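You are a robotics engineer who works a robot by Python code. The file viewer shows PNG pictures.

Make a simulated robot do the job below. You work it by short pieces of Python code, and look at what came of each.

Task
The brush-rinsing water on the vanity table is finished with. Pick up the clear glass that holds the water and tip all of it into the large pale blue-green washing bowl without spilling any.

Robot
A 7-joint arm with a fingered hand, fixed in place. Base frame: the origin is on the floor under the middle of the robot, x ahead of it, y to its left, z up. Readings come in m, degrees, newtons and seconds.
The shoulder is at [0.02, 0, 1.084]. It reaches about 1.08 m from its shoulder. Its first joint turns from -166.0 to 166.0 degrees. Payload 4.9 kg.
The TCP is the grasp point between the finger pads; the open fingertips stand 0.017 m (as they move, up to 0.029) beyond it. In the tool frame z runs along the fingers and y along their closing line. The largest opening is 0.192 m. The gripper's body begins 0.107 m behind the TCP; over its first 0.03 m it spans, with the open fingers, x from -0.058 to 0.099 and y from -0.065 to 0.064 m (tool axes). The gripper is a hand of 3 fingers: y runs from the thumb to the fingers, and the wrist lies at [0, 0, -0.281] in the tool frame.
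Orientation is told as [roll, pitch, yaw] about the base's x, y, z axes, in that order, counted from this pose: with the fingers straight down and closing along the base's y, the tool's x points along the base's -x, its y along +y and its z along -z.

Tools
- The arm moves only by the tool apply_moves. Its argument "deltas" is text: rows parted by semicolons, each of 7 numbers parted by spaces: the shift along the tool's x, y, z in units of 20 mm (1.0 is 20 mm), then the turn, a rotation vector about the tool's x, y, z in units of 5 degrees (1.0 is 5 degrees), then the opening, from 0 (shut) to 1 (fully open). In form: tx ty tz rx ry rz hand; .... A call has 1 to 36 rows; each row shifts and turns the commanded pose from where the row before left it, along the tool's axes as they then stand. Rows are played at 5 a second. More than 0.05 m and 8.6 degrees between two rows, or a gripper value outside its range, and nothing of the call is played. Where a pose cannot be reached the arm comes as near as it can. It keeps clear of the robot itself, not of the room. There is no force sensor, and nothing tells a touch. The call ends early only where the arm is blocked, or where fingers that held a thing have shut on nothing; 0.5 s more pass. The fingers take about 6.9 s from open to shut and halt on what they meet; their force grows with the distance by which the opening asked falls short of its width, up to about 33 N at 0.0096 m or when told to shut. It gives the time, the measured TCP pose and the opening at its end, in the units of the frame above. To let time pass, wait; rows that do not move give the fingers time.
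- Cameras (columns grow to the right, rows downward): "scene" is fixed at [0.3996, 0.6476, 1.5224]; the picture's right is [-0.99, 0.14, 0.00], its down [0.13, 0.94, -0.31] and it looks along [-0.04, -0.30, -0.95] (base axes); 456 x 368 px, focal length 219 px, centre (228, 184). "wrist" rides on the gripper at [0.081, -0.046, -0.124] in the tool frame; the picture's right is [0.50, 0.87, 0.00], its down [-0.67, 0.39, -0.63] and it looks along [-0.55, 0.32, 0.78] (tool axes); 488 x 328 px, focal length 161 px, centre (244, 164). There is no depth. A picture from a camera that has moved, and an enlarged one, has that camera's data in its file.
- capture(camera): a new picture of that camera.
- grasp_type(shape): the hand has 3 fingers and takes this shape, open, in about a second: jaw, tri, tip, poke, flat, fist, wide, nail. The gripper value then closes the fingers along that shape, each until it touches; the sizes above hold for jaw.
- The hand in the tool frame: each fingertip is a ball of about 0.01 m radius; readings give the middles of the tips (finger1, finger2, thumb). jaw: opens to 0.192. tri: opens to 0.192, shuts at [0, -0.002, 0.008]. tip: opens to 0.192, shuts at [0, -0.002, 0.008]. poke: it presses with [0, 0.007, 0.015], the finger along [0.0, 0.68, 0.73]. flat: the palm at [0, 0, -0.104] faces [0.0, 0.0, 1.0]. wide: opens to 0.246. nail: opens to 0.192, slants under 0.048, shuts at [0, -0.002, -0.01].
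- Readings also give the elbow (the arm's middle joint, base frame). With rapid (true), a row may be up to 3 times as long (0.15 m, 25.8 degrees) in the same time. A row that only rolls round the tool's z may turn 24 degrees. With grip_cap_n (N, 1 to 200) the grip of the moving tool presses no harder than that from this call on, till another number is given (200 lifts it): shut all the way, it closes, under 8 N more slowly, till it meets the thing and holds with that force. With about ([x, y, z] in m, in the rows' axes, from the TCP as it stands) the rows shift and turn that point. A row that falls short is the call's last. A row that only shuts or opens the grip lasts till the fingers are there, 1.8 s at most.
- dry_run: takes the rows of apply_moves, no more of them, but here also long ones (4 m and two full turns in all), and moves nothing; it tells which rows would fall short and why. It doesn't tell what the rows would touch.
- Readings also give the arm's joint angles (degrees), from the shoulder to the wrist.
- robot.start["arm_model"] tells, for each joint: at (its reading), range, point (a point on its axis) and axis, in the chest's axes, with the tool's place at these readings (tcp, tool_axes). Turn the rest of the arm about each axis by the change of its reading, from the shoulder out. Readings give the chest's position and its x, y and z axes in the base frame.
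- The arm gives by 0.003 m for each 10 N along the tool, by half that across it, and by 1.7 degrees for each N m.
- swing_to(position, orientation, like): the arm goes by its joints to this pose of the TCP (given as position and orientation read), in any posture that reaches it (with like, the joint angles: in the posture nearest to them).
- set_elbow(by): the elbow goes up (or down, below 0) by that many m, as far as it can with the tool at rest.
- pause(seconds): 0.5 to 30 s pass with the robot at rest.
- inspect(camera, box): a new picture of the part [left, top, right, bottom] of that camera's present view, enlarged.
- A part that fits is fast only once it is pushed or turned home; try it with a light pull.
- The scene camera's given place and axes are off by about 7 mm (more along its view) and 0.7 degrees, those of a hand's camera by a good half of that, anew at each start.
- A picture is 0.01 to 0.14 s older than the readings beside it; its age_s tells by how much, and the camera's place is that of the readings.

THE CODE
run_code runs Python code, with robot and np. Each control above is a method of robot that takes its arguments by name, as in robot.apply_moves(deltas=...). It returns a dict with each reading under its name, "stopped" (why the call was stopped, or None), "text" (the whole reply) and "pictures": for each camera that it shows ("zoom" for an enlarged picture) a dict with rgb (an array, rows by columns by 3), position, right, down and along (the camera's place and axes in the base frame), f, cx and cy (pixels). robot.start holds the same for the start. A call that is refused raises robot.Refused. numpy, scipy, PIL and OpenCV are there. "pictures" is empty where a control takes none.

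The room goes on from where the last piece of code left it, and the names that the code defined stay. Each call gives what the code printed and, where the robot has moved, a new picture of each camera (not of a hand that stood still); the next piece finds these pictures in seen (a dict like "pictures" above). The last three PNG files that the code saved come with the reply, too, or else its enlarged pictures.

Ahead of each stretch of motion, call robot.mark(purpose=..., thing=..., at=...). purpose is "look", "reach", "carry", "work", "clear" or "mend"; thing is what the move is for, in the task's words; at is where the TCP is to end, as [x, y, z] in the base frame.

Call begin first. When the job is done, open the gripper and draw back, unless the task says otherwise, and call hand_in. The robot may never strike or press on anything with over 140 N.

Request:
begin()

```text
The code runs in /workdir/runs/start0.
time_s: 0.0
position: [0.5468, 0.2737, 1.0851]
orientation: [0.0, 0.0, 0.0]
finger_gap: 0.1919
shape: jaw
fingertips: [[0.0909, 0.0529, 0.0074], [-0.0914, 0.0537, 0.0082], [0.0003, -0.1057, 0.0079]]
joint angles: [-34.1, 17.9, 7.6, 74.8, 0.0, 79.7, -55.9]
elbow: [0.1602, 0.0956, 1.401]
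chest position: [0.0007, 0.0006, 1.0832]
chest axes: [[1.0, -0.0002, -0.0001], [0.0002, 1.0, -0.0001], [0.0001, 0.0001, 1.0]]
at 0 s; pictures: scene, wrist
```

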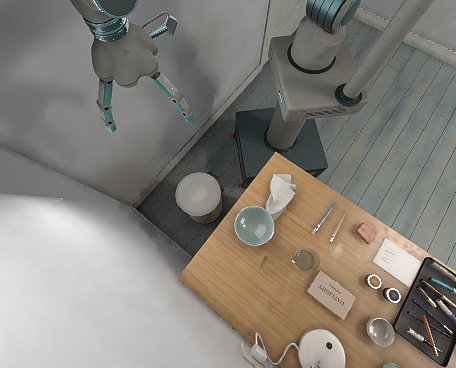

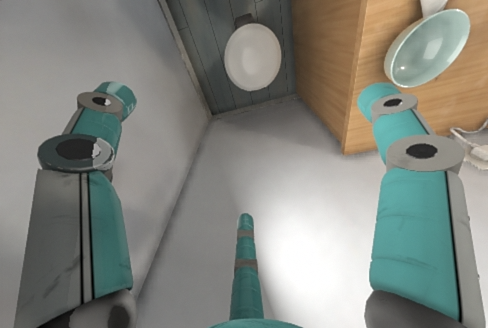

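```python
print(robot.start['text'])
print(robot.start['arm_model'])
for k,v in robot.start['pictures'].items():
    print(k,{a:b for a,b in v.items() if a!='rgb'})
from PIL import Image
r=robot.inspect(camera='scene',box=[220,160,456,368])
Image.fromarray(r['pictures']['zoom']['rgb']).save('a.png')
r=robot.inspect(camera='scene',box=[275,230,335,290]);zg=r['pictures']['zoom']
Image.fromarray(zg['rgb']).save('b.png')
r=robot.inspect(camera='scene',box=[225,195,285,255]);zb=r['pictures']['zoom']
Image.fromarray(zb['rgb']).save('c.png')
print({a:b for a,b in zg.items() if a!='rgb'},zg['rgb'].shape)
```

```text
time_s: 0.0
position: [0.5468, 0.2737, 1.0851]
orientation: [0.0, 0.0, 0.0]
finger_gap: 0.1919
shape: jaw
fingertips: [[0.0909, 0.0529, 0.0074], [-0.0914, 0.0537, 0.0082], [0.0003, -0.1057, 0.0079]]
joint angles: [-34.1, 17.9, 7.6, 74.8, 0.0, 79.7, -55.9]
elbow: [0.1602, 0.0956, 1.401]
chest position: [0.0007, 0.0006, 1.0832]
chest axes: [[1.0, -0.0002, -0.0001], [0.0002, 1.0, -0.0001], [0.0001, 0.0001, 1.0]]
{'at': [-34.12, 17.91, 7.64, 74.78, -0.01, 79.67, -55.86], 'range': [[-164.0, 164.0], [-84.0, 118.0], [-26.0, 95.0], [2.0, 147.0], [-164.0, 164.0], [-115.0, 115.0], [-172.0, 172.0]], 'point': [[0.0199, -0.0001, -0.1732], [0.0199, -0.0001, 0.0002], [0.066, 0.0311, 0.1723], [0.1601, 0.0949, 0.3184], [0.2758, 0.1733, 0.3333], [0.5474, 0.2749, 0.282], [0.5474, 0.2749, 0.212]], 'axis': [[0.0001, 0.0001, -1.0], [-0.561, 0.8278, 0.0], [-0.561, 0.8278, 0.0], [-0.561, 0.8278, 0.0], [0.8144, 0.5519, -0.1792], [-0.561, 0.8278, -0.0001], [0.0001, 0.0, -1.0]], 'slides': [False, False, False, False, False, False, False], 'tcp': [0.5474, 0.2749, 0.0008], 'tool_axes': [[-1.0, 0.0002, -0.0001], [0.0002, 1.0, 0.0], [0.0001, 0.0, -1.0]]}
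scene {'position': array([0.3996, 0.6476, 1.5224]), 'right': array([-0.9903,  0.1387,  0.    ]), 'down': array([ 0.132 ,  0.943 , -0.3055]), 'along': array([-0.0424, -0.3026, -0.9522]), 'f': 219.2, 'cx': 228.0, 'cy': 184.0, 'age_s': 0.036}
wrist {'position': array([0.4663, 0.2284, 1.2068]), 'right': array([-4.987e-01,  8.668e-01, -4.000e-04]), 'down': array([0.6715, 0.3865, 0.6322]), 'along': array([ 0.5482,  0.315 , -0.7748]), 'f': 160.6, 'cx': 244.0, 'cy': 164.0, 'age_s': 0.046}
{'position': array([0.3996, 0.6476, 1.5224]), 'right': array([-0.9903,  0.1387,  0.    ]), 'down': array([ 0.132 ,  0.943 , -0.3055]), 'along': array([-0.0424, -0.3026, -0.9522]), 'f': 1344.7, 'cx': -244.3, 'cy': -282.1, 'age_s': 0.036} (368, 456, 3)
at 0 s; pictures: a.png, b.png, c.png
```

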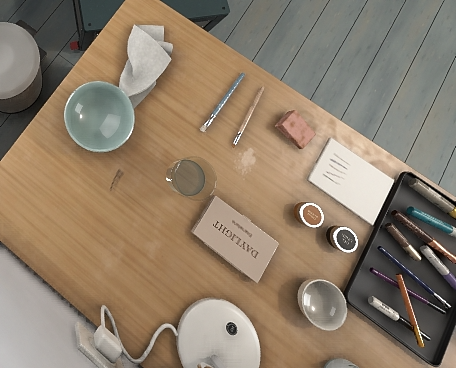

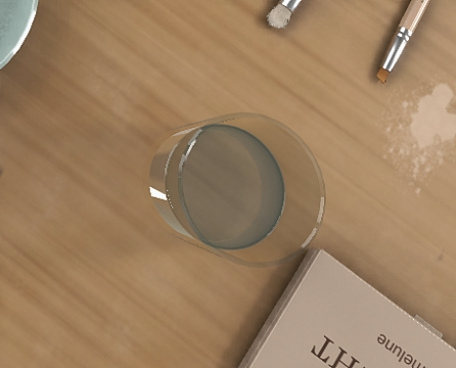

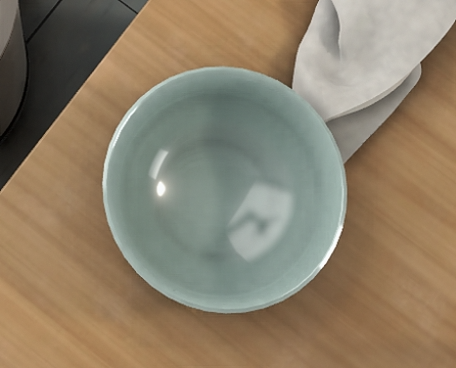

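```python
def ray(p,u,v):
    d=p['along']+p['right']*(u-p['cx'])/p['f']+p['down']*(v-p['cy'])/p['f']
    return np.array(p['position']),d/np.linalg.norm(d)
def onz(p,u,v,z):
    o,d=ray(p,u,v); return o+d*(z-o[2])/d[2]
def proj(p,X):
    d=np.array(X)-p['position']; z=d@p['along']
    return np.stack([p['cx']+p['f']*(d@p['right'])/z,p['cy']+p['f']*(d@p['down'])/z],-1)
def tri(rays):
    A=np.zeros((3,3));b=np.zeros(3)
    for o,d in rays:
        M=np.eye(3)-np.outer(d,d);A+=M;b+=M@o
    X=np.linalg.solve(A,b)
    return X,[np.linalg.norm(np.cross(X-o,d)) for o,d in rays]
def zoom(cam,box,name=None,s=2):
    p=robot.inspect(camera=cam,box=box)['pictures']['zoom']
    if name:
        im=Image.fromarray(p['rgb']); im.resize((im.width*s,im.height*s),Image.LANCZOS).save(name)
    return p
S0=robot.start['pictures']['scene'];W0=robot.start['pictures']['wrist']
zw=zoom('wrist',[290,0,488,170],'a.png')
zs=zoom('scene',[160,130,360,330],'b.png')
zs2=zoom('scene',[0,0,456,368],'c.png')
for p in (zw,zs): print({a:b for a,b in p.items() if a!='rgb'},p['rgb'].shape)
```

```text
{'position': array([0.4663, 0.2284, 1.2068]), 'right': array([-4.987e-01,  8.668e-01, -4.000e-04]), 'down': array([0.6715, 0.3865, 0.6322]), 'along': array([ 0.5482,  0.315 , -0.7748]), 'f': 309.9, 'cx': 17.2, 'cy': 316.4, 'age_s': 0.046} (328, 488, 3)
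{'position': array([0.3996, 0.6476, 1.5224]), 'right': array([-0.9903,  0.1387,  0.    ]), 'down': array([ 0.132 ,  0.943 , -0.3055]), 'along': array([-0.0424, -0.3026, -0.9522]), 'f': 403.4, 'cx': 169.1, 'cy': 99.4, 'age_s': 0.036} (368, 456, 3)
at 0 s; pictures: a.png, b.png, c.png
```

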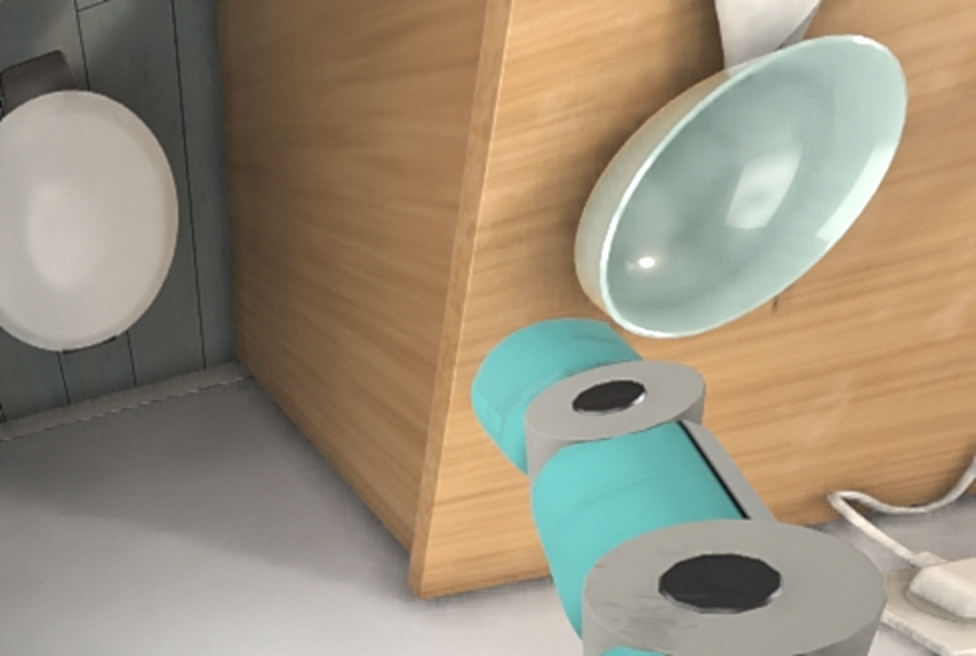

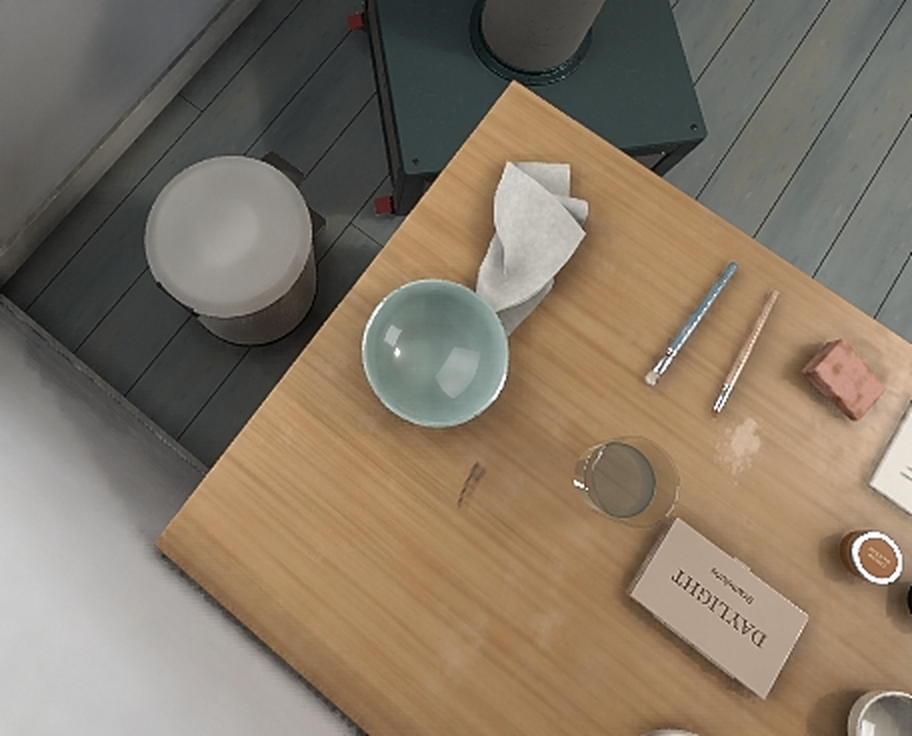

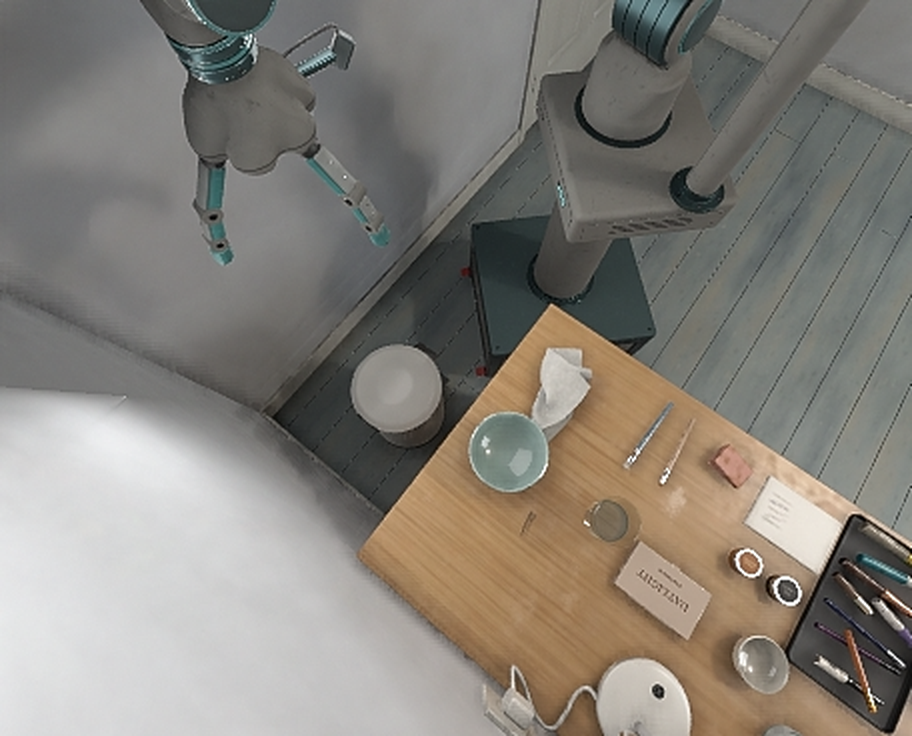

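```python
print('corner',tri([ray(zw,421/2,597/2),ray(zs,157/2,543/2)]))
print('mark',tri([ray(zw,775/2,311/2),ray(zs,463/2,506/2)]))
from scipy.optimize import least_squares
bw=np.array([(600,280),(612,225),(660,145),(727,80),(790,47),(850,35),(890,55),(907,100),(893,160),(850,230),(790,287),(730,322),(670,337),(625,325)])/2
bs=np.array([(103,190),(115,135),(160,84),(222,66),(290,87),(330,130),(347,195),(330,255),(285,298),(228,313),(165,295),(120,250)])
def res(x):
    out=[]
    for p,pts in ((zw,bw),(zb,bs)):
        for u,v in pts:
            X=onz(p,u,v,x[2]); out.append(np.hypot(*(X[:2]-x[:2]))-x[3])
    return out
s=least_squares(res,[0.28,0.57,0.8,0.07]);print(s.x,np.round(s.fun,4))
for zt in (0.72,0.75,0.78):
    print(zt,'corners',onz(zs,157/2,543/2,zt),onz(zs,513/2,81/2,zt),onz(zs,912/2,345/2,zt),onz(zs,370/2,735/2,zt))
zg=zoom('scene',[285,240,327,280],'a.png',2)
print({a:b for a,b in zg.items() if a!='rgb'})
zl=zoom('scene',[230,290,420,368],'b.png',2)
```

```text
corner (array([0.57304574, 0.69644663, 0.75010358]), [np.float64(0.004736653857500005), np.float64(0.004736653857499957)])
mark (array([0.29817804, 0.70478169, 0.7493297 ]), [np.float64(0.003780722057661397), np.float64(0.0037807220576613998)])
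[0.30438146 0.57153533 0.80703584 0.06493237] [ 0.0027  0.0014  0.0008  0.0009 -0.0007 -0.0009 -0.0021 -0.0015 -0.0004
  0.0015  0.0021  0.0019  0.0018  0.0016 -0.0026 -0.0027 -0.0015  0.0002
  0.0013  0.0015  0.0011  0.0002 -0.0009 -0.0013 -0.002  -0.0022]
0.72 corners [0.57477111 0.6984149  0.72      ] [0.15538631 0.2849123  0.72      ] [-0.17601242  0.62125963  0.72      ] [0.40397213 0.87652249 0.72      ]
0.75 corners [0.56822184 0.69651504 0.75      ] [0.16451693 0.29847241 0.75      ] [-0.15449152  0.62224444  0.75      ] [0.40380867 0.86796357 0.75      ]
0.78 corners [0.56167257 0.69461518 0.78      ] [0.17364755 0.31203251 0.78      ] [-0.13297061  0.62322925  0.78      ] [0.4036452  0.85940466 0.78      ]
{'position': array([0.3996, 0.6476, 1.5224]), 'right': array([-0.9903,  0.1387,  0.    ]), 'down': array([ 0.132 ,  0.943 , -0.3055]), 'along': array([-0.0424, -0.3026, -0.9522]), 'f': 2017.0, 'cx': -489.6, 'cy': -515.2, 'age_s': 0.036}
at 0 s; pictures: a.png, b.png
```

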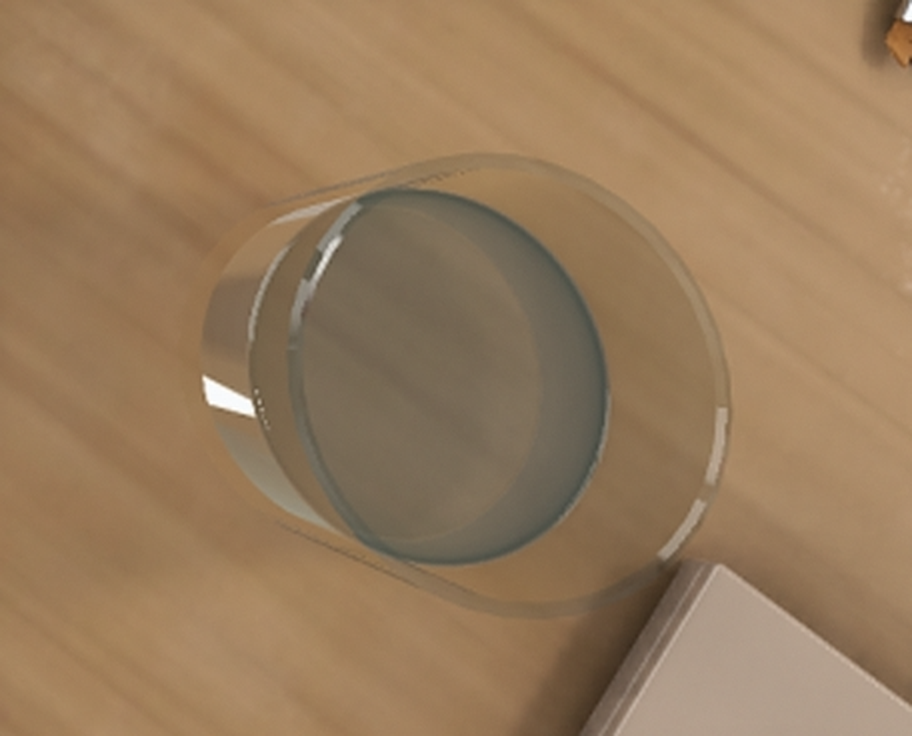

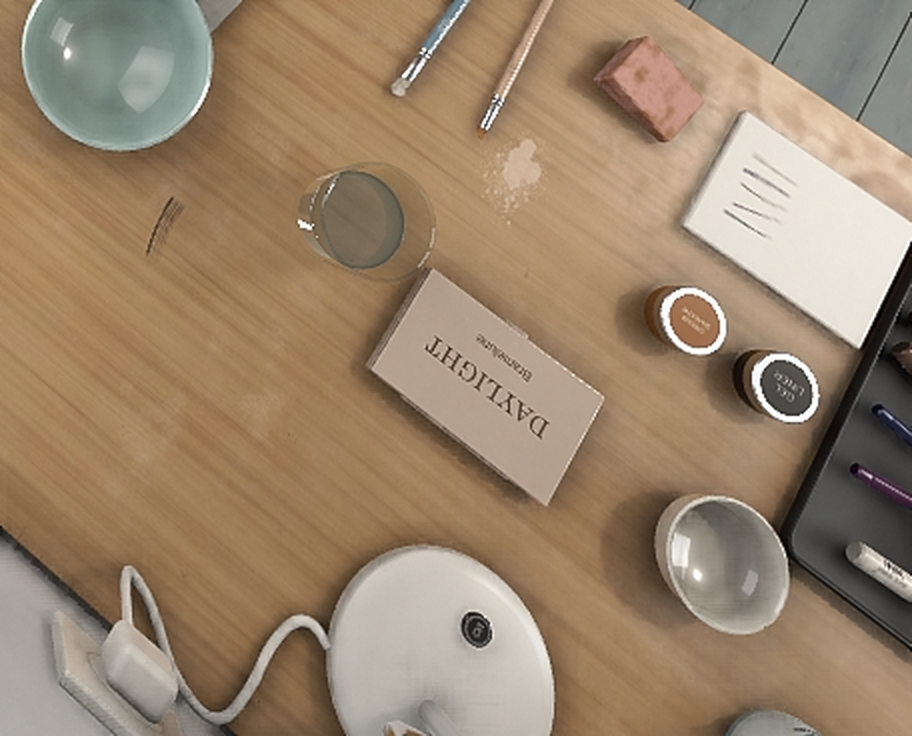

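```python
rim=np.array([(490,153),(560,167),(630,210),(690,280),(722,350),(731,420),(715,500),(670,565),(610,604),(540,618),(470,606),(400,570),(335,500),(298,420),(288,350),(300,285),(335,222),(400,172)])/2
wat=np.array([(400,188),(460,195),(530,235),(585,310),(609,400),(595,475),(545,540),(460,565),(390,555),(330,520),(275,450),(250,370),(255,305),(290,240),(340,203)])/2
base=np.array([(203,340),(210,290),(240,235),(275,212),(207,400),(240,470),(280,510)])/2
inb=np.array([(430,213),(490,260),(530,330),(541,390),(520,470),(470,520),(410,540)])/2
def circ(p,pts,z):
    P=np.array([onz(p,u,v,z)[:2] for u,v in pts])
    s=least_squares(lambda x:np.hypot(*(P-x[:2]).T)-x[2],[*P.mean(0),0.03]);return np.round(s.x,4),np.round(np.abs(s.fun).max(),4)
for z in (0.75,0.76): print('base',z,circ(zg,base,z),circ(zg,inb,z),circ(zg,np.vstack([base,inb]),z))
for z in (0.78,0.79,0.80): print('wat',z,circ(zg,wat,z))
for z in (0.82,0.83,0.84,0.85): print('rim',z,circ(zg,rim,z))
for n,(u,v),z in [('pal1',(430,268),.765),('pal2',(368,367),.765),('pal3',(548,503),.765),('pal4',(605,397),.765),('brush',(400,90),.755),('brush2',(482,133),.755),('lamp',(440,660),.77),('lampedge',(430,545),.77),('lampstem',(430,712),.77),('smallbowl',(725,565),.79),('pot',(692,320),.78),('sponge',(650,88),.77),('plug',(135,665),.85)]:
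    print(n,np.round(onz(zl,u/2,v/2,z),3))
for n,(u,v),z in [('tissue',(510,163),.77),('tissue',(588,205),.77),('tissue',(510,335),.76)]:
    print(n,np.round(onz(zs,u/2,v/2,z),3))
for z in (0.85,0.9,0.92): print('post',onz(zs2,697/2,190/2,z),'base',onz(zs2,625/2,112/2,z))
zz=zoom('scene',[270,0,456,150],'a.png')
zz2=zoom('scene',[290,320,360,368],'b.png')
```

```text
base 0.75 (array([0.1598, 0.6989, 0.0309]), np.float64(0.0005)) (array([0.159 , 0.6993, 0.0293]), np.float64(0.0002)) (array([0.1604, 0.6988, 0.0304]), np.float64(0.0007))
base 0.76 (array([0.1629, 0.6983, 0.0305]), np.float64(0.0005)) (array([0.1621, 0.6987, 0.0289]), np.float64(0.0002)) (array([0.1635, 0.6982, 0.03  ]), np.float64(0.0007))
wat 0.78 (array([0.1597, 0.6997, 0.031 ]), np.float64(0.0008))
wat 0.79 (array([0.1629, 0.699 , 0.0306]), np.float64(0.0008))
wat 0.8 (array([0.1661, 0.6983, 0.0302]), np.float64(0.0007))
rim 0.82 (array([0.1598, 0.6998, 0.036 ]), np.float64(0.0005))
rim 0.83 (array([0.1632, 0.699 , 0.0355]), np.float64(0.0005))
rim 0.84 (array([0.1666, 0.6983, 0.035 ]), np.float64(0.0005))
rim 0.85 (array([0.17  , 0.6975, 0.0344]), np.float64(0.0005))
pal1 [0.114 0.738 0.765]
pal2 [0.17  0.791 0.765]
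pal3 [0.077 0.882 0.765]
pal4 [0.023 0.829 0.765]
brush [0.1   0.62  0.755]
brush2 [0.051 0.657 0.755]
lamp [0.169 0.952 0.77 ]
lampedge [0.159 0.893 0.77 ]
lampstem [0.182 0.976 0.77 ]
smallbowl [-0.008  0.921  0.79 ]
pot [-0.04  0.79  0.78]
sponge [-0.068  0.644  0.77 ]
plug [0.356 0.899 0.85 ]
tissue [0.192 0.395 0.77 ]
tissue [0.125 0.449 0.77 ]
tissue [0.224 0.561 0.76 ]
post [-0.12034456  0.15295261  0.85      ] base [-0.03594795 -0.0473782   0.85      ]
post [-0.08168122  0.18973483  0.9       ] base [-0.00356039  0.00430073  0.9       ]
post [-0.06621588  0.20444773  0.92      ] base [0.00939464 0.0249723  0.92      ]
at 0 s; pictures: a.png, b.png
```

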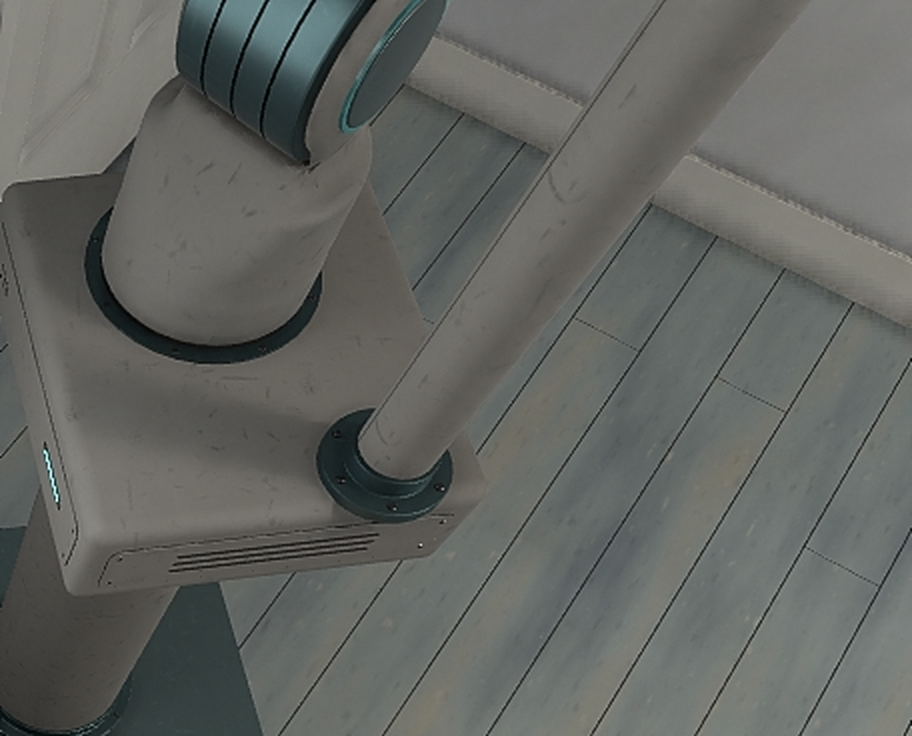

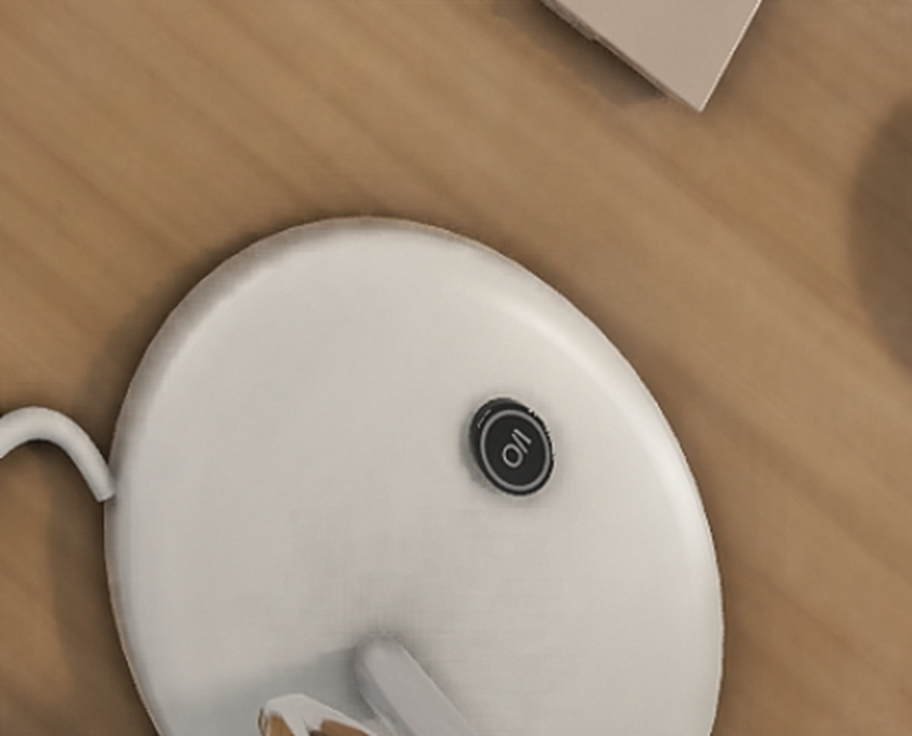

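```python
zh=zoom('scene',[70,0,220,145],'a.png')
zw0=zoom('wrist',[0,0,488,328],'b.png')
from scipy.spatial.transform import Rotation as Rot, Slerp
R0=np.diag([-1.,1,-1])
def Rof(o): return Rot.from_euler('xyz',o,degrees=True).as_matrix()@R0
def oof(R): return Rot.from_matrix(R@R0.T).as_euler('xyz',degrees=True)
def rows(P0,R_0,poses):
    out=[];p,R=np.array(P0),R_0
    for P,Rn,g in poses:
        t=R.T@(np.array(P)-p)/0.02; w=Rot.from_matrix(R.T@Rn).as_rotvec(degrees=True)/5
        out.append(' '.join('%.4f'%a for a in [*t,*w,g])); p,R=np.array(P),Rn
    return '; '.join(out)
def sm(t): return t*t*(3-2*t)
Pst=np.array(robot.start['position']);Rst=Rof(robot.start['orientation'])
az=np.radians(-43); dpour=np.array([np.cos(az),np.sin(az),0]); axp=np.cross([0,0,1],dpour)
Rg=Rof([0,0,-13])
print(Rg@np.array([-.866,-.5,0]),dpour)
G=np.array([0.161,0.699,0.82])
lip_t=np.array([-.866*.036,-.5*.036,-0.005])
poses=[(G+[0,0,.08],Rg,.65),(G,Rg,.65),(G+[0,0,.08],Rg,.65)]
B=np.array([0.304,0.572,0.807])
for a,h in ((30,.05),(50,.035),(70,.025),(90,.03),(105,.045),(115,.055)):
    R=Rot.from_rotvec(axp*np.radians(a)).as_matrix()@Rg
    poses.append((B-0.015*dpour+[0,0,h]-R@lip_t,R,.65))
print(robot.dry_run(deltas=rows(Pst,Rst,poses))['text'])
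for t in robot.start['fingertips']:
    X=Pst+Rst@np.array(t); print(proj(zh,X)*2,proj(zw0,X)*2)
```

```text
[ 0.73132895 -0.68199265  0.        ] [ 0.7313537  -0.68199836  0.        ]
every row is in reach
fingertips at the last pose, as now bent (base frame): [[0.329, 0.551, 0.995], [0.342, 0.663, 0.852], [0.217, 0.529, 0.851]]
[661.85888425 591.65965511] [719.70462864 198.12768817]
[265.90527491 641.40949043] [488.19696787 429.69011008]
[458.04361265 347.04349642] [251.49870794 196.23524261]
at 0 s; pictures: scene, wrist, a.png, b.png
```

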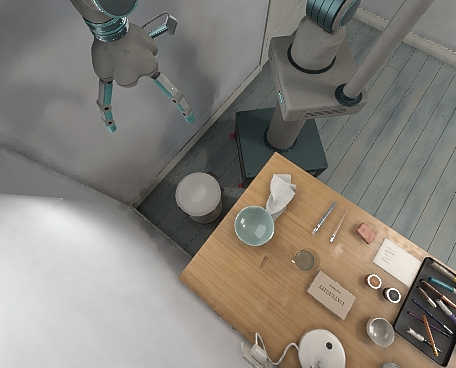

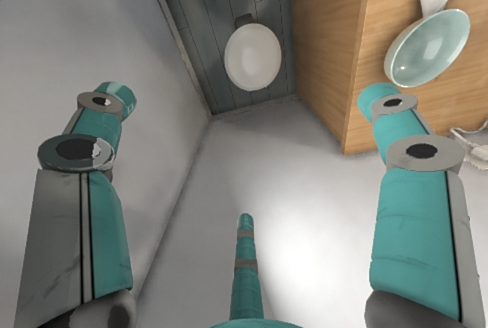

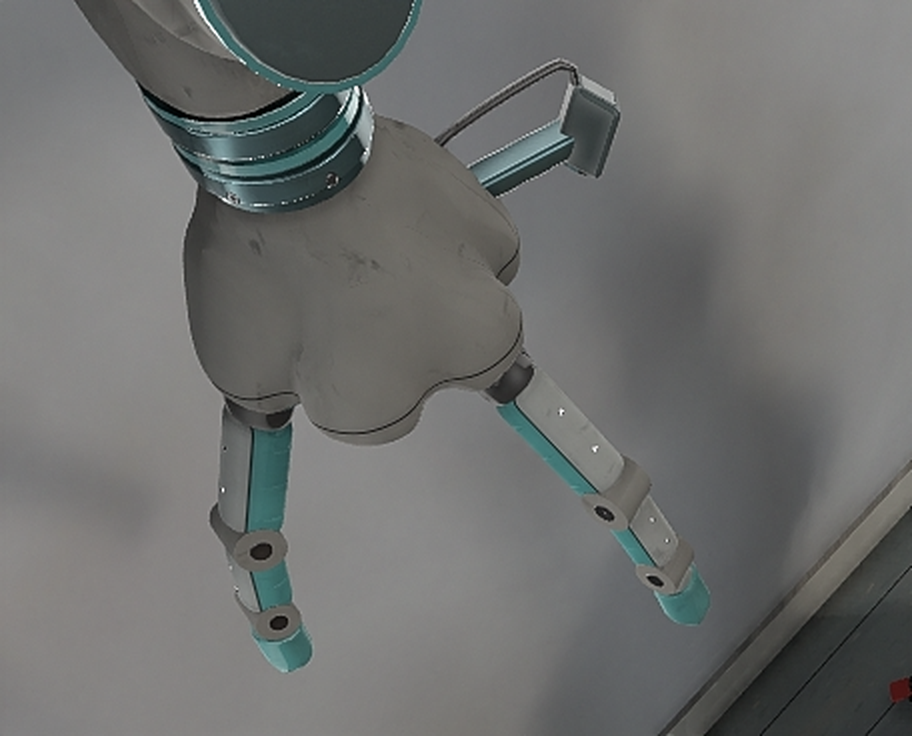

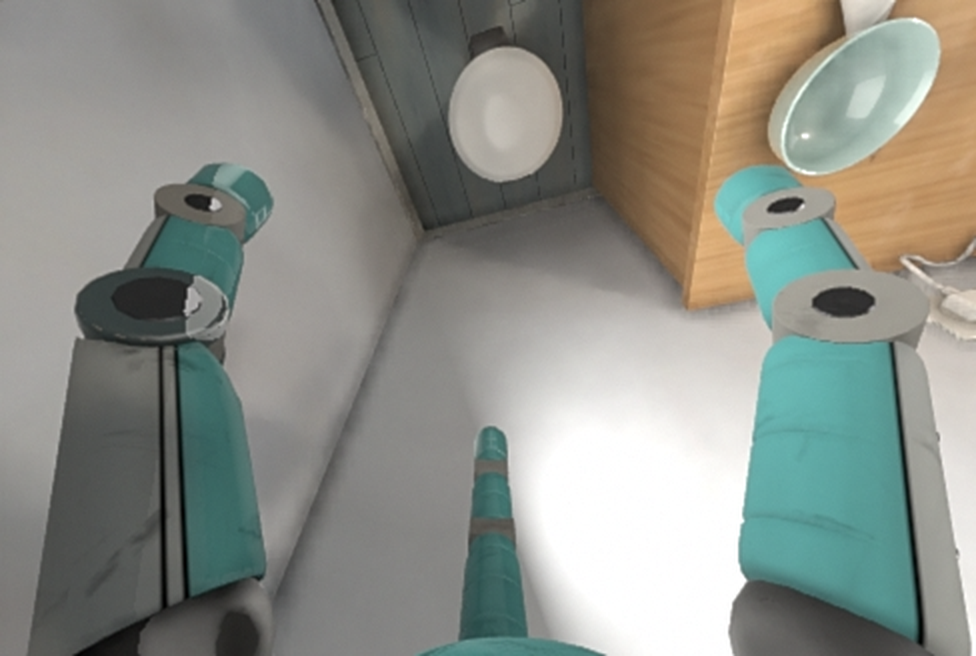

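```python
def bez(pts,t):
    pts=[np.array(p,float) for p in pts]
    while len(pts)>1: pts=[a*(1-t)+b*t for a,b in zip(pts[:-1],pts[1:])]
    return pts[0]
def slerp(Ra,Rb,t): return Ra@Rot.from_rotvec(Rot.from_matrix(Ra.T@Rb).as_rotvec()*t).as_matrix()
cmd={'P':Pst.copy(),'R':Rst.copy()}
log=[]
def play(poses,**kw):
    r=robot.apply_moves(deltas=rows(cmd['P'],cmd['R'],poses),**kw)
    cmd['P'],cmd['R']=np.array(poses[-1][0]),poses[-1][1]
    log.append(r); print(r['text']); print('stopped',r['stopped'],'cmd',np.round(cmd['P'],4),np.round(oof(cmd['R']),1))
    return r
H=np.array([0.161,0.699,0.905])
N=22
poses=[(bez([Pst,[0.22,0.634,1.03],H],sm(i/N)),slerp(Rst,Rg,sm(i/N)),1-0.35*min(1,i/(N-2))) for i in range(1,N+1)]
print(max(np.linalg.norm(a[0]-b[0]) for a,b in zip(poses[:-1],poses[1:])))
robot.mark(purpose='reach',thing='clear glass that holds the water',at=H.tolist())
r1=play(poses)
W1=zoom('wrist',[0,0,488,328],'a.png')
```

```text
0.04726939432795028
time_s: 4.9
position: [0.1609, 0.6998, 0.9036]
orientation: [-0.2, -0.3, -13.0]
finger_gap: 0.1264
shape: jaw
fingertips: [[0.0616, 0.0355, 0.0083], [-0.0622, 0.0359, 0.0083], [0.0002, -0.0732, 0.0084]]
joint angles: [-84.1, 46.0, 8.9, 53.8, -0.2, 71.6, 7.2]
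elbow: [0.0499, 0.2987, 1.2806]
joints allow a turn about the tool's z of: [160.0, -180.0]
chest position: [0.0006, 0.0007, 1.0832]
chest axes: [[1.0, -0.0002, 0.0], [0.0002, 1.0, -0.0001], [0.0, 0.0001, 1.0]]
stopped None cmd [0.161 0.699 0.905] [  0.   0. -13.]
at 5 s; pictures: scene, wrist, a.png
```

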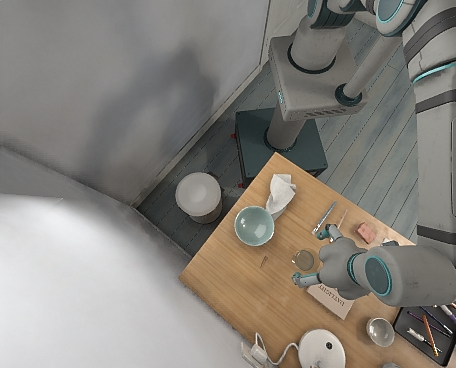

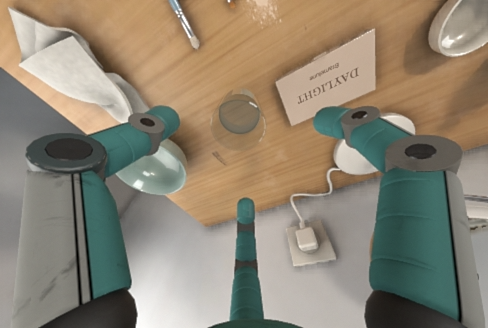

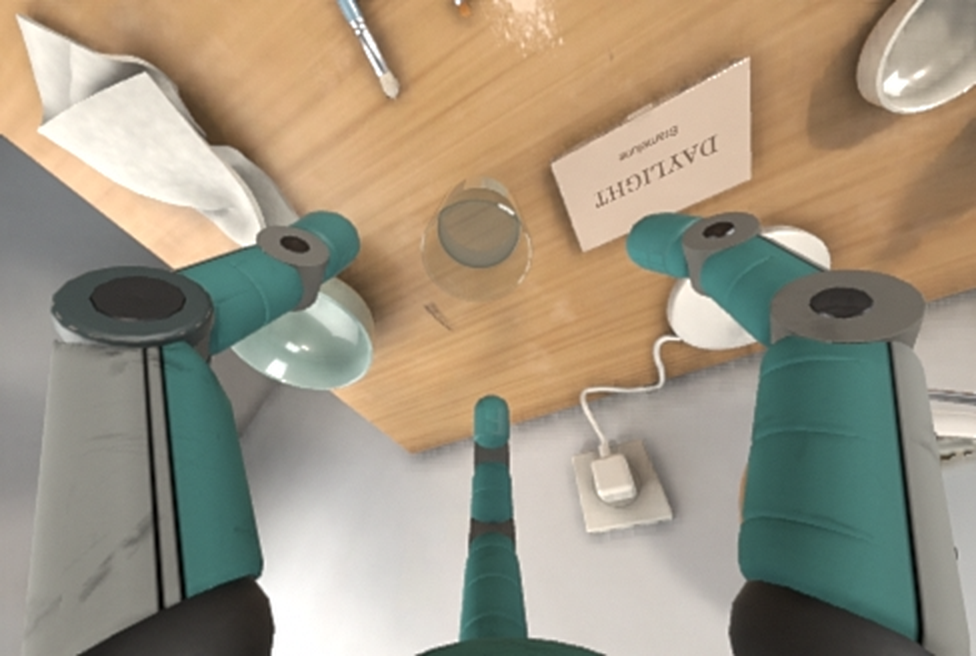

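```python
zg1=zoom('wrist',[195,80,285,160],'a.png')
zw1=zoom('wrist',[100,0,400,240],'b.png')
zs1=zoom('scene',[255,205,375,325],'c.png')
P1=np.array(r1['position']);R1=Rof(r1['orientation'])
for t in r1['fingertips']:
    X=P1+R1@np.array(t); print(X,proj(zs1,X)*2,proj(zw1,X)*2)
```

```text
[0.1089018  0.74820857 0.89485371] [622.81888322 447.20078538] [666.46545382 325.11507797]
[0.22961715 0.72074976 0.89550053] [334.73961293 421.18733987] [470.65047129 543.85602025]
[0.14427377 0.62848337 0.89545463] [470.67735845 177.55782704] [267.56645303 321.38451385]
at 5 s; pictures: a.png, b.png, c.png
```

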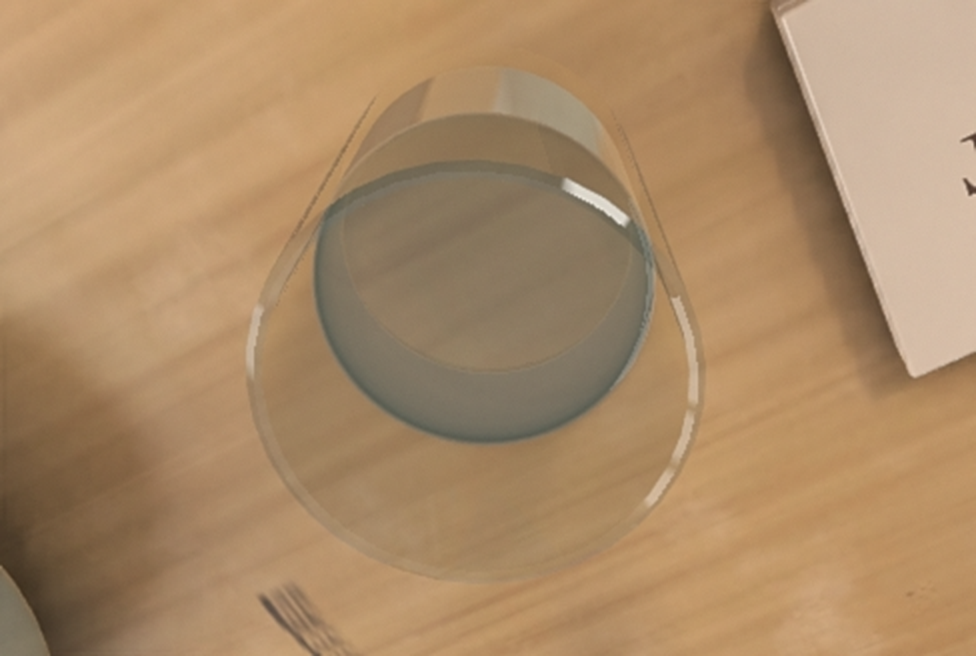

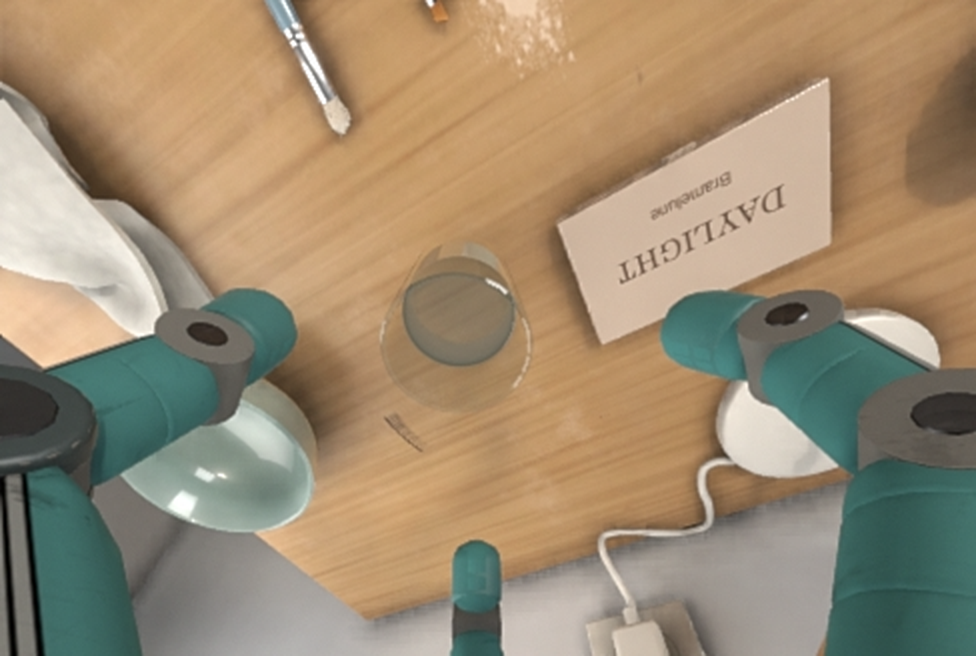

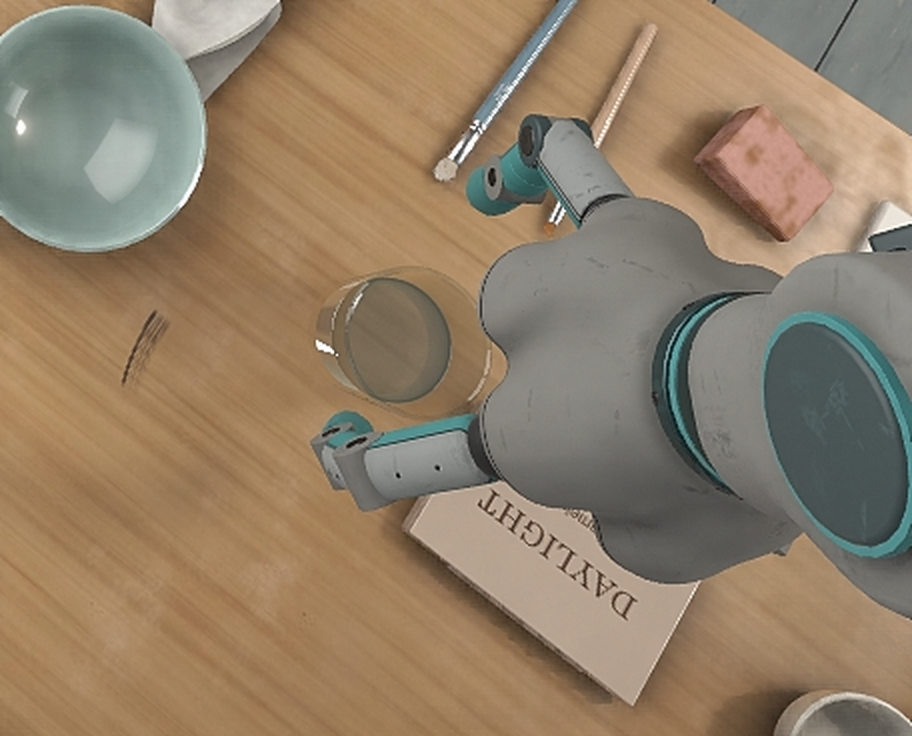

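```python
def adj(p,c):
    q=dict(p);M=np.stack([p['right'],p['down'],p['along']],1)
    q['position']=p['position']+M@c[:3]
    M2=M@Rot.from_rotvec(c[3:6]).as_matrix()
    q['right'],q['down'],q['along']=M2.T
    return q
rim1=np.array([(246,360),(255,300),(285,245),(330,203),(400,170),(470,160),(560,174),(630,215),(680,290),(704,370),(690,450),(650,513),(580,563),(490,583),(400,568),(320,520),(265,440)])/2
wat1=np.array([(314,280),(325,215),(370,155),(430,122),(490,112),(560,127),(615,170),(650,250),(648,320),(610,390),(550,432),(480,443),(400,422),(340,365)])/2
inb1=np.array([(490,66),(430,78),(375,122),(342,220),(365,300),(420,355),(495,373),(570,350),(620,295),(600,120),(550,80)])/2
T0=[Pst+Rst@np.array(t) for t in robot.start['fingertips']];T1=[P1+R1@np.array(t) for t in r1['fingertips']]
known=[('s',zh,(686,603),T0[0]),('s',zh,(290,650),T0[1]),('s',zs1,(489,193),T1[2]),('s',zs1,(346,433),T1[1]),
 ('w',zw1,(698,330),T1[0]),('w',zw1,(477,564),T1[1]),('w',zw1,(262,324),T1[2]),
 ('w',zw0,(748,200),T0[0]),('w',zw0,(490,441),T0[1]),('w',zw0,(240,198),T0[2])]
feat={'pal1':[('s',zl,(430,268)),('w',zw1,(559,225))],'pal2':[('s',zs1,(409,533)),('w',zw1,(603,344))],
'pal3':[('s',zs1,(633,703)),('w',zw1,(831,243))],'pal4':[('s',zl,(605,397)),('w',zw1,(829,78))],
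'brush':[('s',zs1,(440,181)),('w',zw1,(342,135))],'m1':[('s',zs1,(156,311)),('w',zw1,(386,418))],
'm2':[('s',zs1,(123,385)),('w',zw1,(421,451)),('w',zw,(775,311))],'corner':[('s',zs,(157,543)),('w',zw1,(368,619)),('w',zw,(421,597))]}
circs=[('bowl','w',zw,bw),('bowl','s',zb,bs),('bowl','w',zw1,np.array([(125,480),(170,515),(240,532),(290,520),(313,480),(295,435),(255,400)])/2),
 ('rim','s',zg,rim),('rim','w',zg1,rim1),('wat','s',zg,wat),('wat','w',zg1,wat1),('inb','s',zg,np.vstack([base[:3],inb])),('inb','w',zg1,inb1)]
def bundle():
    names=list(feat)
    def unpack(x):
        c={'s':x[:6],'w':x[6:12]}
        C={'bowl':x[12:16],'rim':[x[16],x[17],x[18],x[19]],'wat':[x[16],x[17],x[20],x[21]],'inb':[x[16],x[17],x[22],x[23]]}
        return c,C,x[24:].reshape(-1,3)
    def rr(x):
        c,C,F=unpack(x);o=[]
        o+=list(c['s']/np.array([.007,.007,.012,.012,.012,.012]));o+=list(c['w']/np.array([.004,.004,.007,.007,.007,.007]))
        for k,p,uv,X in known:
            a,d=ray(adj(p,c[k]),uv[0]/2,uv[1]/2);o+=list(np.cross(X-a,d)/.002)
        for n,X in zip(names,F):
            for k,p,uv in feat[n]:
                a,d=ray(adj(p,c[k]),uv[0]/2,uv[1]/2);o+=list(np.cross(X-a,d)/(.0005+.002*np.linalg.norm(X-a)))
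        i=names.index
        o+=[(F[i('m1')][2]-F[i('m2')][2])/.0005,(F[i('m1')][2]-F[i('corner')][2])/.001]
        for n,k,p,pts in circs:
            q=adj(p,c[k]);cc=C[n]
            for u,v in pts:
                X=onz(q,u,v,cc[2]);o.append((np.hypot(X[0]-cc[0],X[1]-cc[1])-cc[3])/.002)
        return np.array(o)
    x0=np.r_[np.zeros(12),.304,.572,.807,.065,.16,.7,.825,.036,.785,.031,.755,.03,np.concatenate([tri([ray(p,uv[0]/2,uv[1]/2) for k,p,uv in feat[n]])[0] for n in names])]
    s=least_squares(rr,x0,x_scale=0.01);c,C,F=unpack(s.x)
    sd=np.sqrt(np.diag(np.linalg.inv(s.jac.T@s.jac)))
    print('cost',s.cost,len(s.fun),'max',np.abs(s.fun).max())
    for k in c: print(k,np.round(c[k][:3],4),np.round(np.degrees(c[k][3:]),2))
    for k in C: print(k,np.round(C[k],4))
    print('sd',np.round(sd[12:24],4))
    for n,X in zip(names,F): print(n,np.round(X,4))
    return c,C,dict(zip(names,F))
cal,C,F=bundle()
```

```text
cost 12.16843881318539 216 max 1.47852210280109
s [-0.0032 -0.0046 -0.0025] [-0.01 -0.54 -0.51]
w [-0.003  -0.0039  0.0098] [ 0.26  0.12 -0.26]
bowl [0.3091 0.5647 0.8007 0.0651]
rim [0.1678 0.6919 0.8269 0.0357]
wat [0.1678 0.6919 0.7864 0.0308]
inb [0.1678 0.6919 0.7548 0.0301]
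sd [0.0012 0.0011 0.0014 0.0004 0.001  0.0009 0.0019 0.0004 0.0022 0.0004
 0.0025 0.0005]
pal1 [0.1156 0.732  0.7536]
pal2 [0.1709 0.788  0.7544]
pal3 [0.0788 0.8774 0.7569]
pal4 [0.0233 0.8224 0.7565]
brush [0.1105 0.6146 0.7535]
m1 [0.2803 0.6647 0.7403]
m2 [0.3041 0.6985 0.7404]
corner [0.578  0.6957 0.7397]
at 5 s; pictures: none, as the robot has not moved
```

```python
G=np.array([0.1678,0.6915,0.804])
N=8
poses=[(bez([H,[G[0],G[1],0.87],G],sm(i/N)),Rg,0.65-0.13*i/N) for i in range(1,N+1)]
robot.mark(purpose='reach',thing='clear glass that holds the water',at=G.tolist())
r2=play(poses)
zw2=zoom('wrist',[140,70,350,240],'a.png')
zs2=zoom('scene',[270,225,340,295],'b.png')
P2=np.array(r2['position']);R2=Rof(r2['orientation'])
T2=[P2+R2@np.array(t) for t in r2['fingertips']]
for X in T2: print(X,proj(adj(zs2,cal['s']),X)*2,proj(adj(zw2,cal['w']),X)*2)
import cv2
def overlay(p,k,curves,name,s=2):
    im=cv2.resize(p['rgb'],None,fx=s,fy=s,interpolation=cv2.INTER_CUBIC).copy()
    for X in curves:
        for u,v in np.atleast_2d(proj(adj(p,cal[k]),X))*s: cv2.circle(im,(int(round(u)),int(round(v))),2,(255,0,0),-1)
    Image.fromarray(im).save(name)
th=np.linspace(0,2*np.pi,36,endpoint=False)
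def ring(c): return np.stack([c[0]+c[3]*np.cos(th),c[1]+c[3]*np.sin(th),c[2]+0*th],1)
overlay(zw2,'w',[ring(C['rim']),ring(C['wat']),np.array(T2)],'c.png')
```

```text
time_s: 6.9
position: [0.1688, 0.6942, 0.8029]
orientation: [-0.3, -0.3, -13.0]
finger_gap: 0.0997
shape: jaw
fingertips: [[0.0518, 0.0289, 0.0072], [-0.0511, 0.0295, 0.0073], [-0.0002, -0.0586, 0.0071]]
joint angles: [-83.5, 49.9, 13.0, 55.4, -0.3, 62.0, 6.6]
elbow: [0.0536, 0.3131, 1.2483]
joints allow a turn about the tool's z of: [160.0, -170.0]
chest position: [0.0006, 0.0007, 1.0832]
chest axes: [[1.0, -0.0002, 0.0], [0.0002, 1.0, -0.0001], [0.0, 0.0001, 1.0]]
stopped None cmd [0.1678 0.6915 0.804 ] [  0.   0. -13.]
[0.12485834 0.73396582 0.79527766] [636.88308938 502.44569075] [743.57446957 228.64049216]
[0.22525503 0.71140266 0.7957133 ] [285.46766267 467.42762827] [494.95067035 498.95380836]
[0.15583921 0.63701348 0.79610807] [457.28850182 178.32833705] [261.46428455 231.83985235]
at 7 s; pictures: scene, wrist, a.png, b.png, c.png
```

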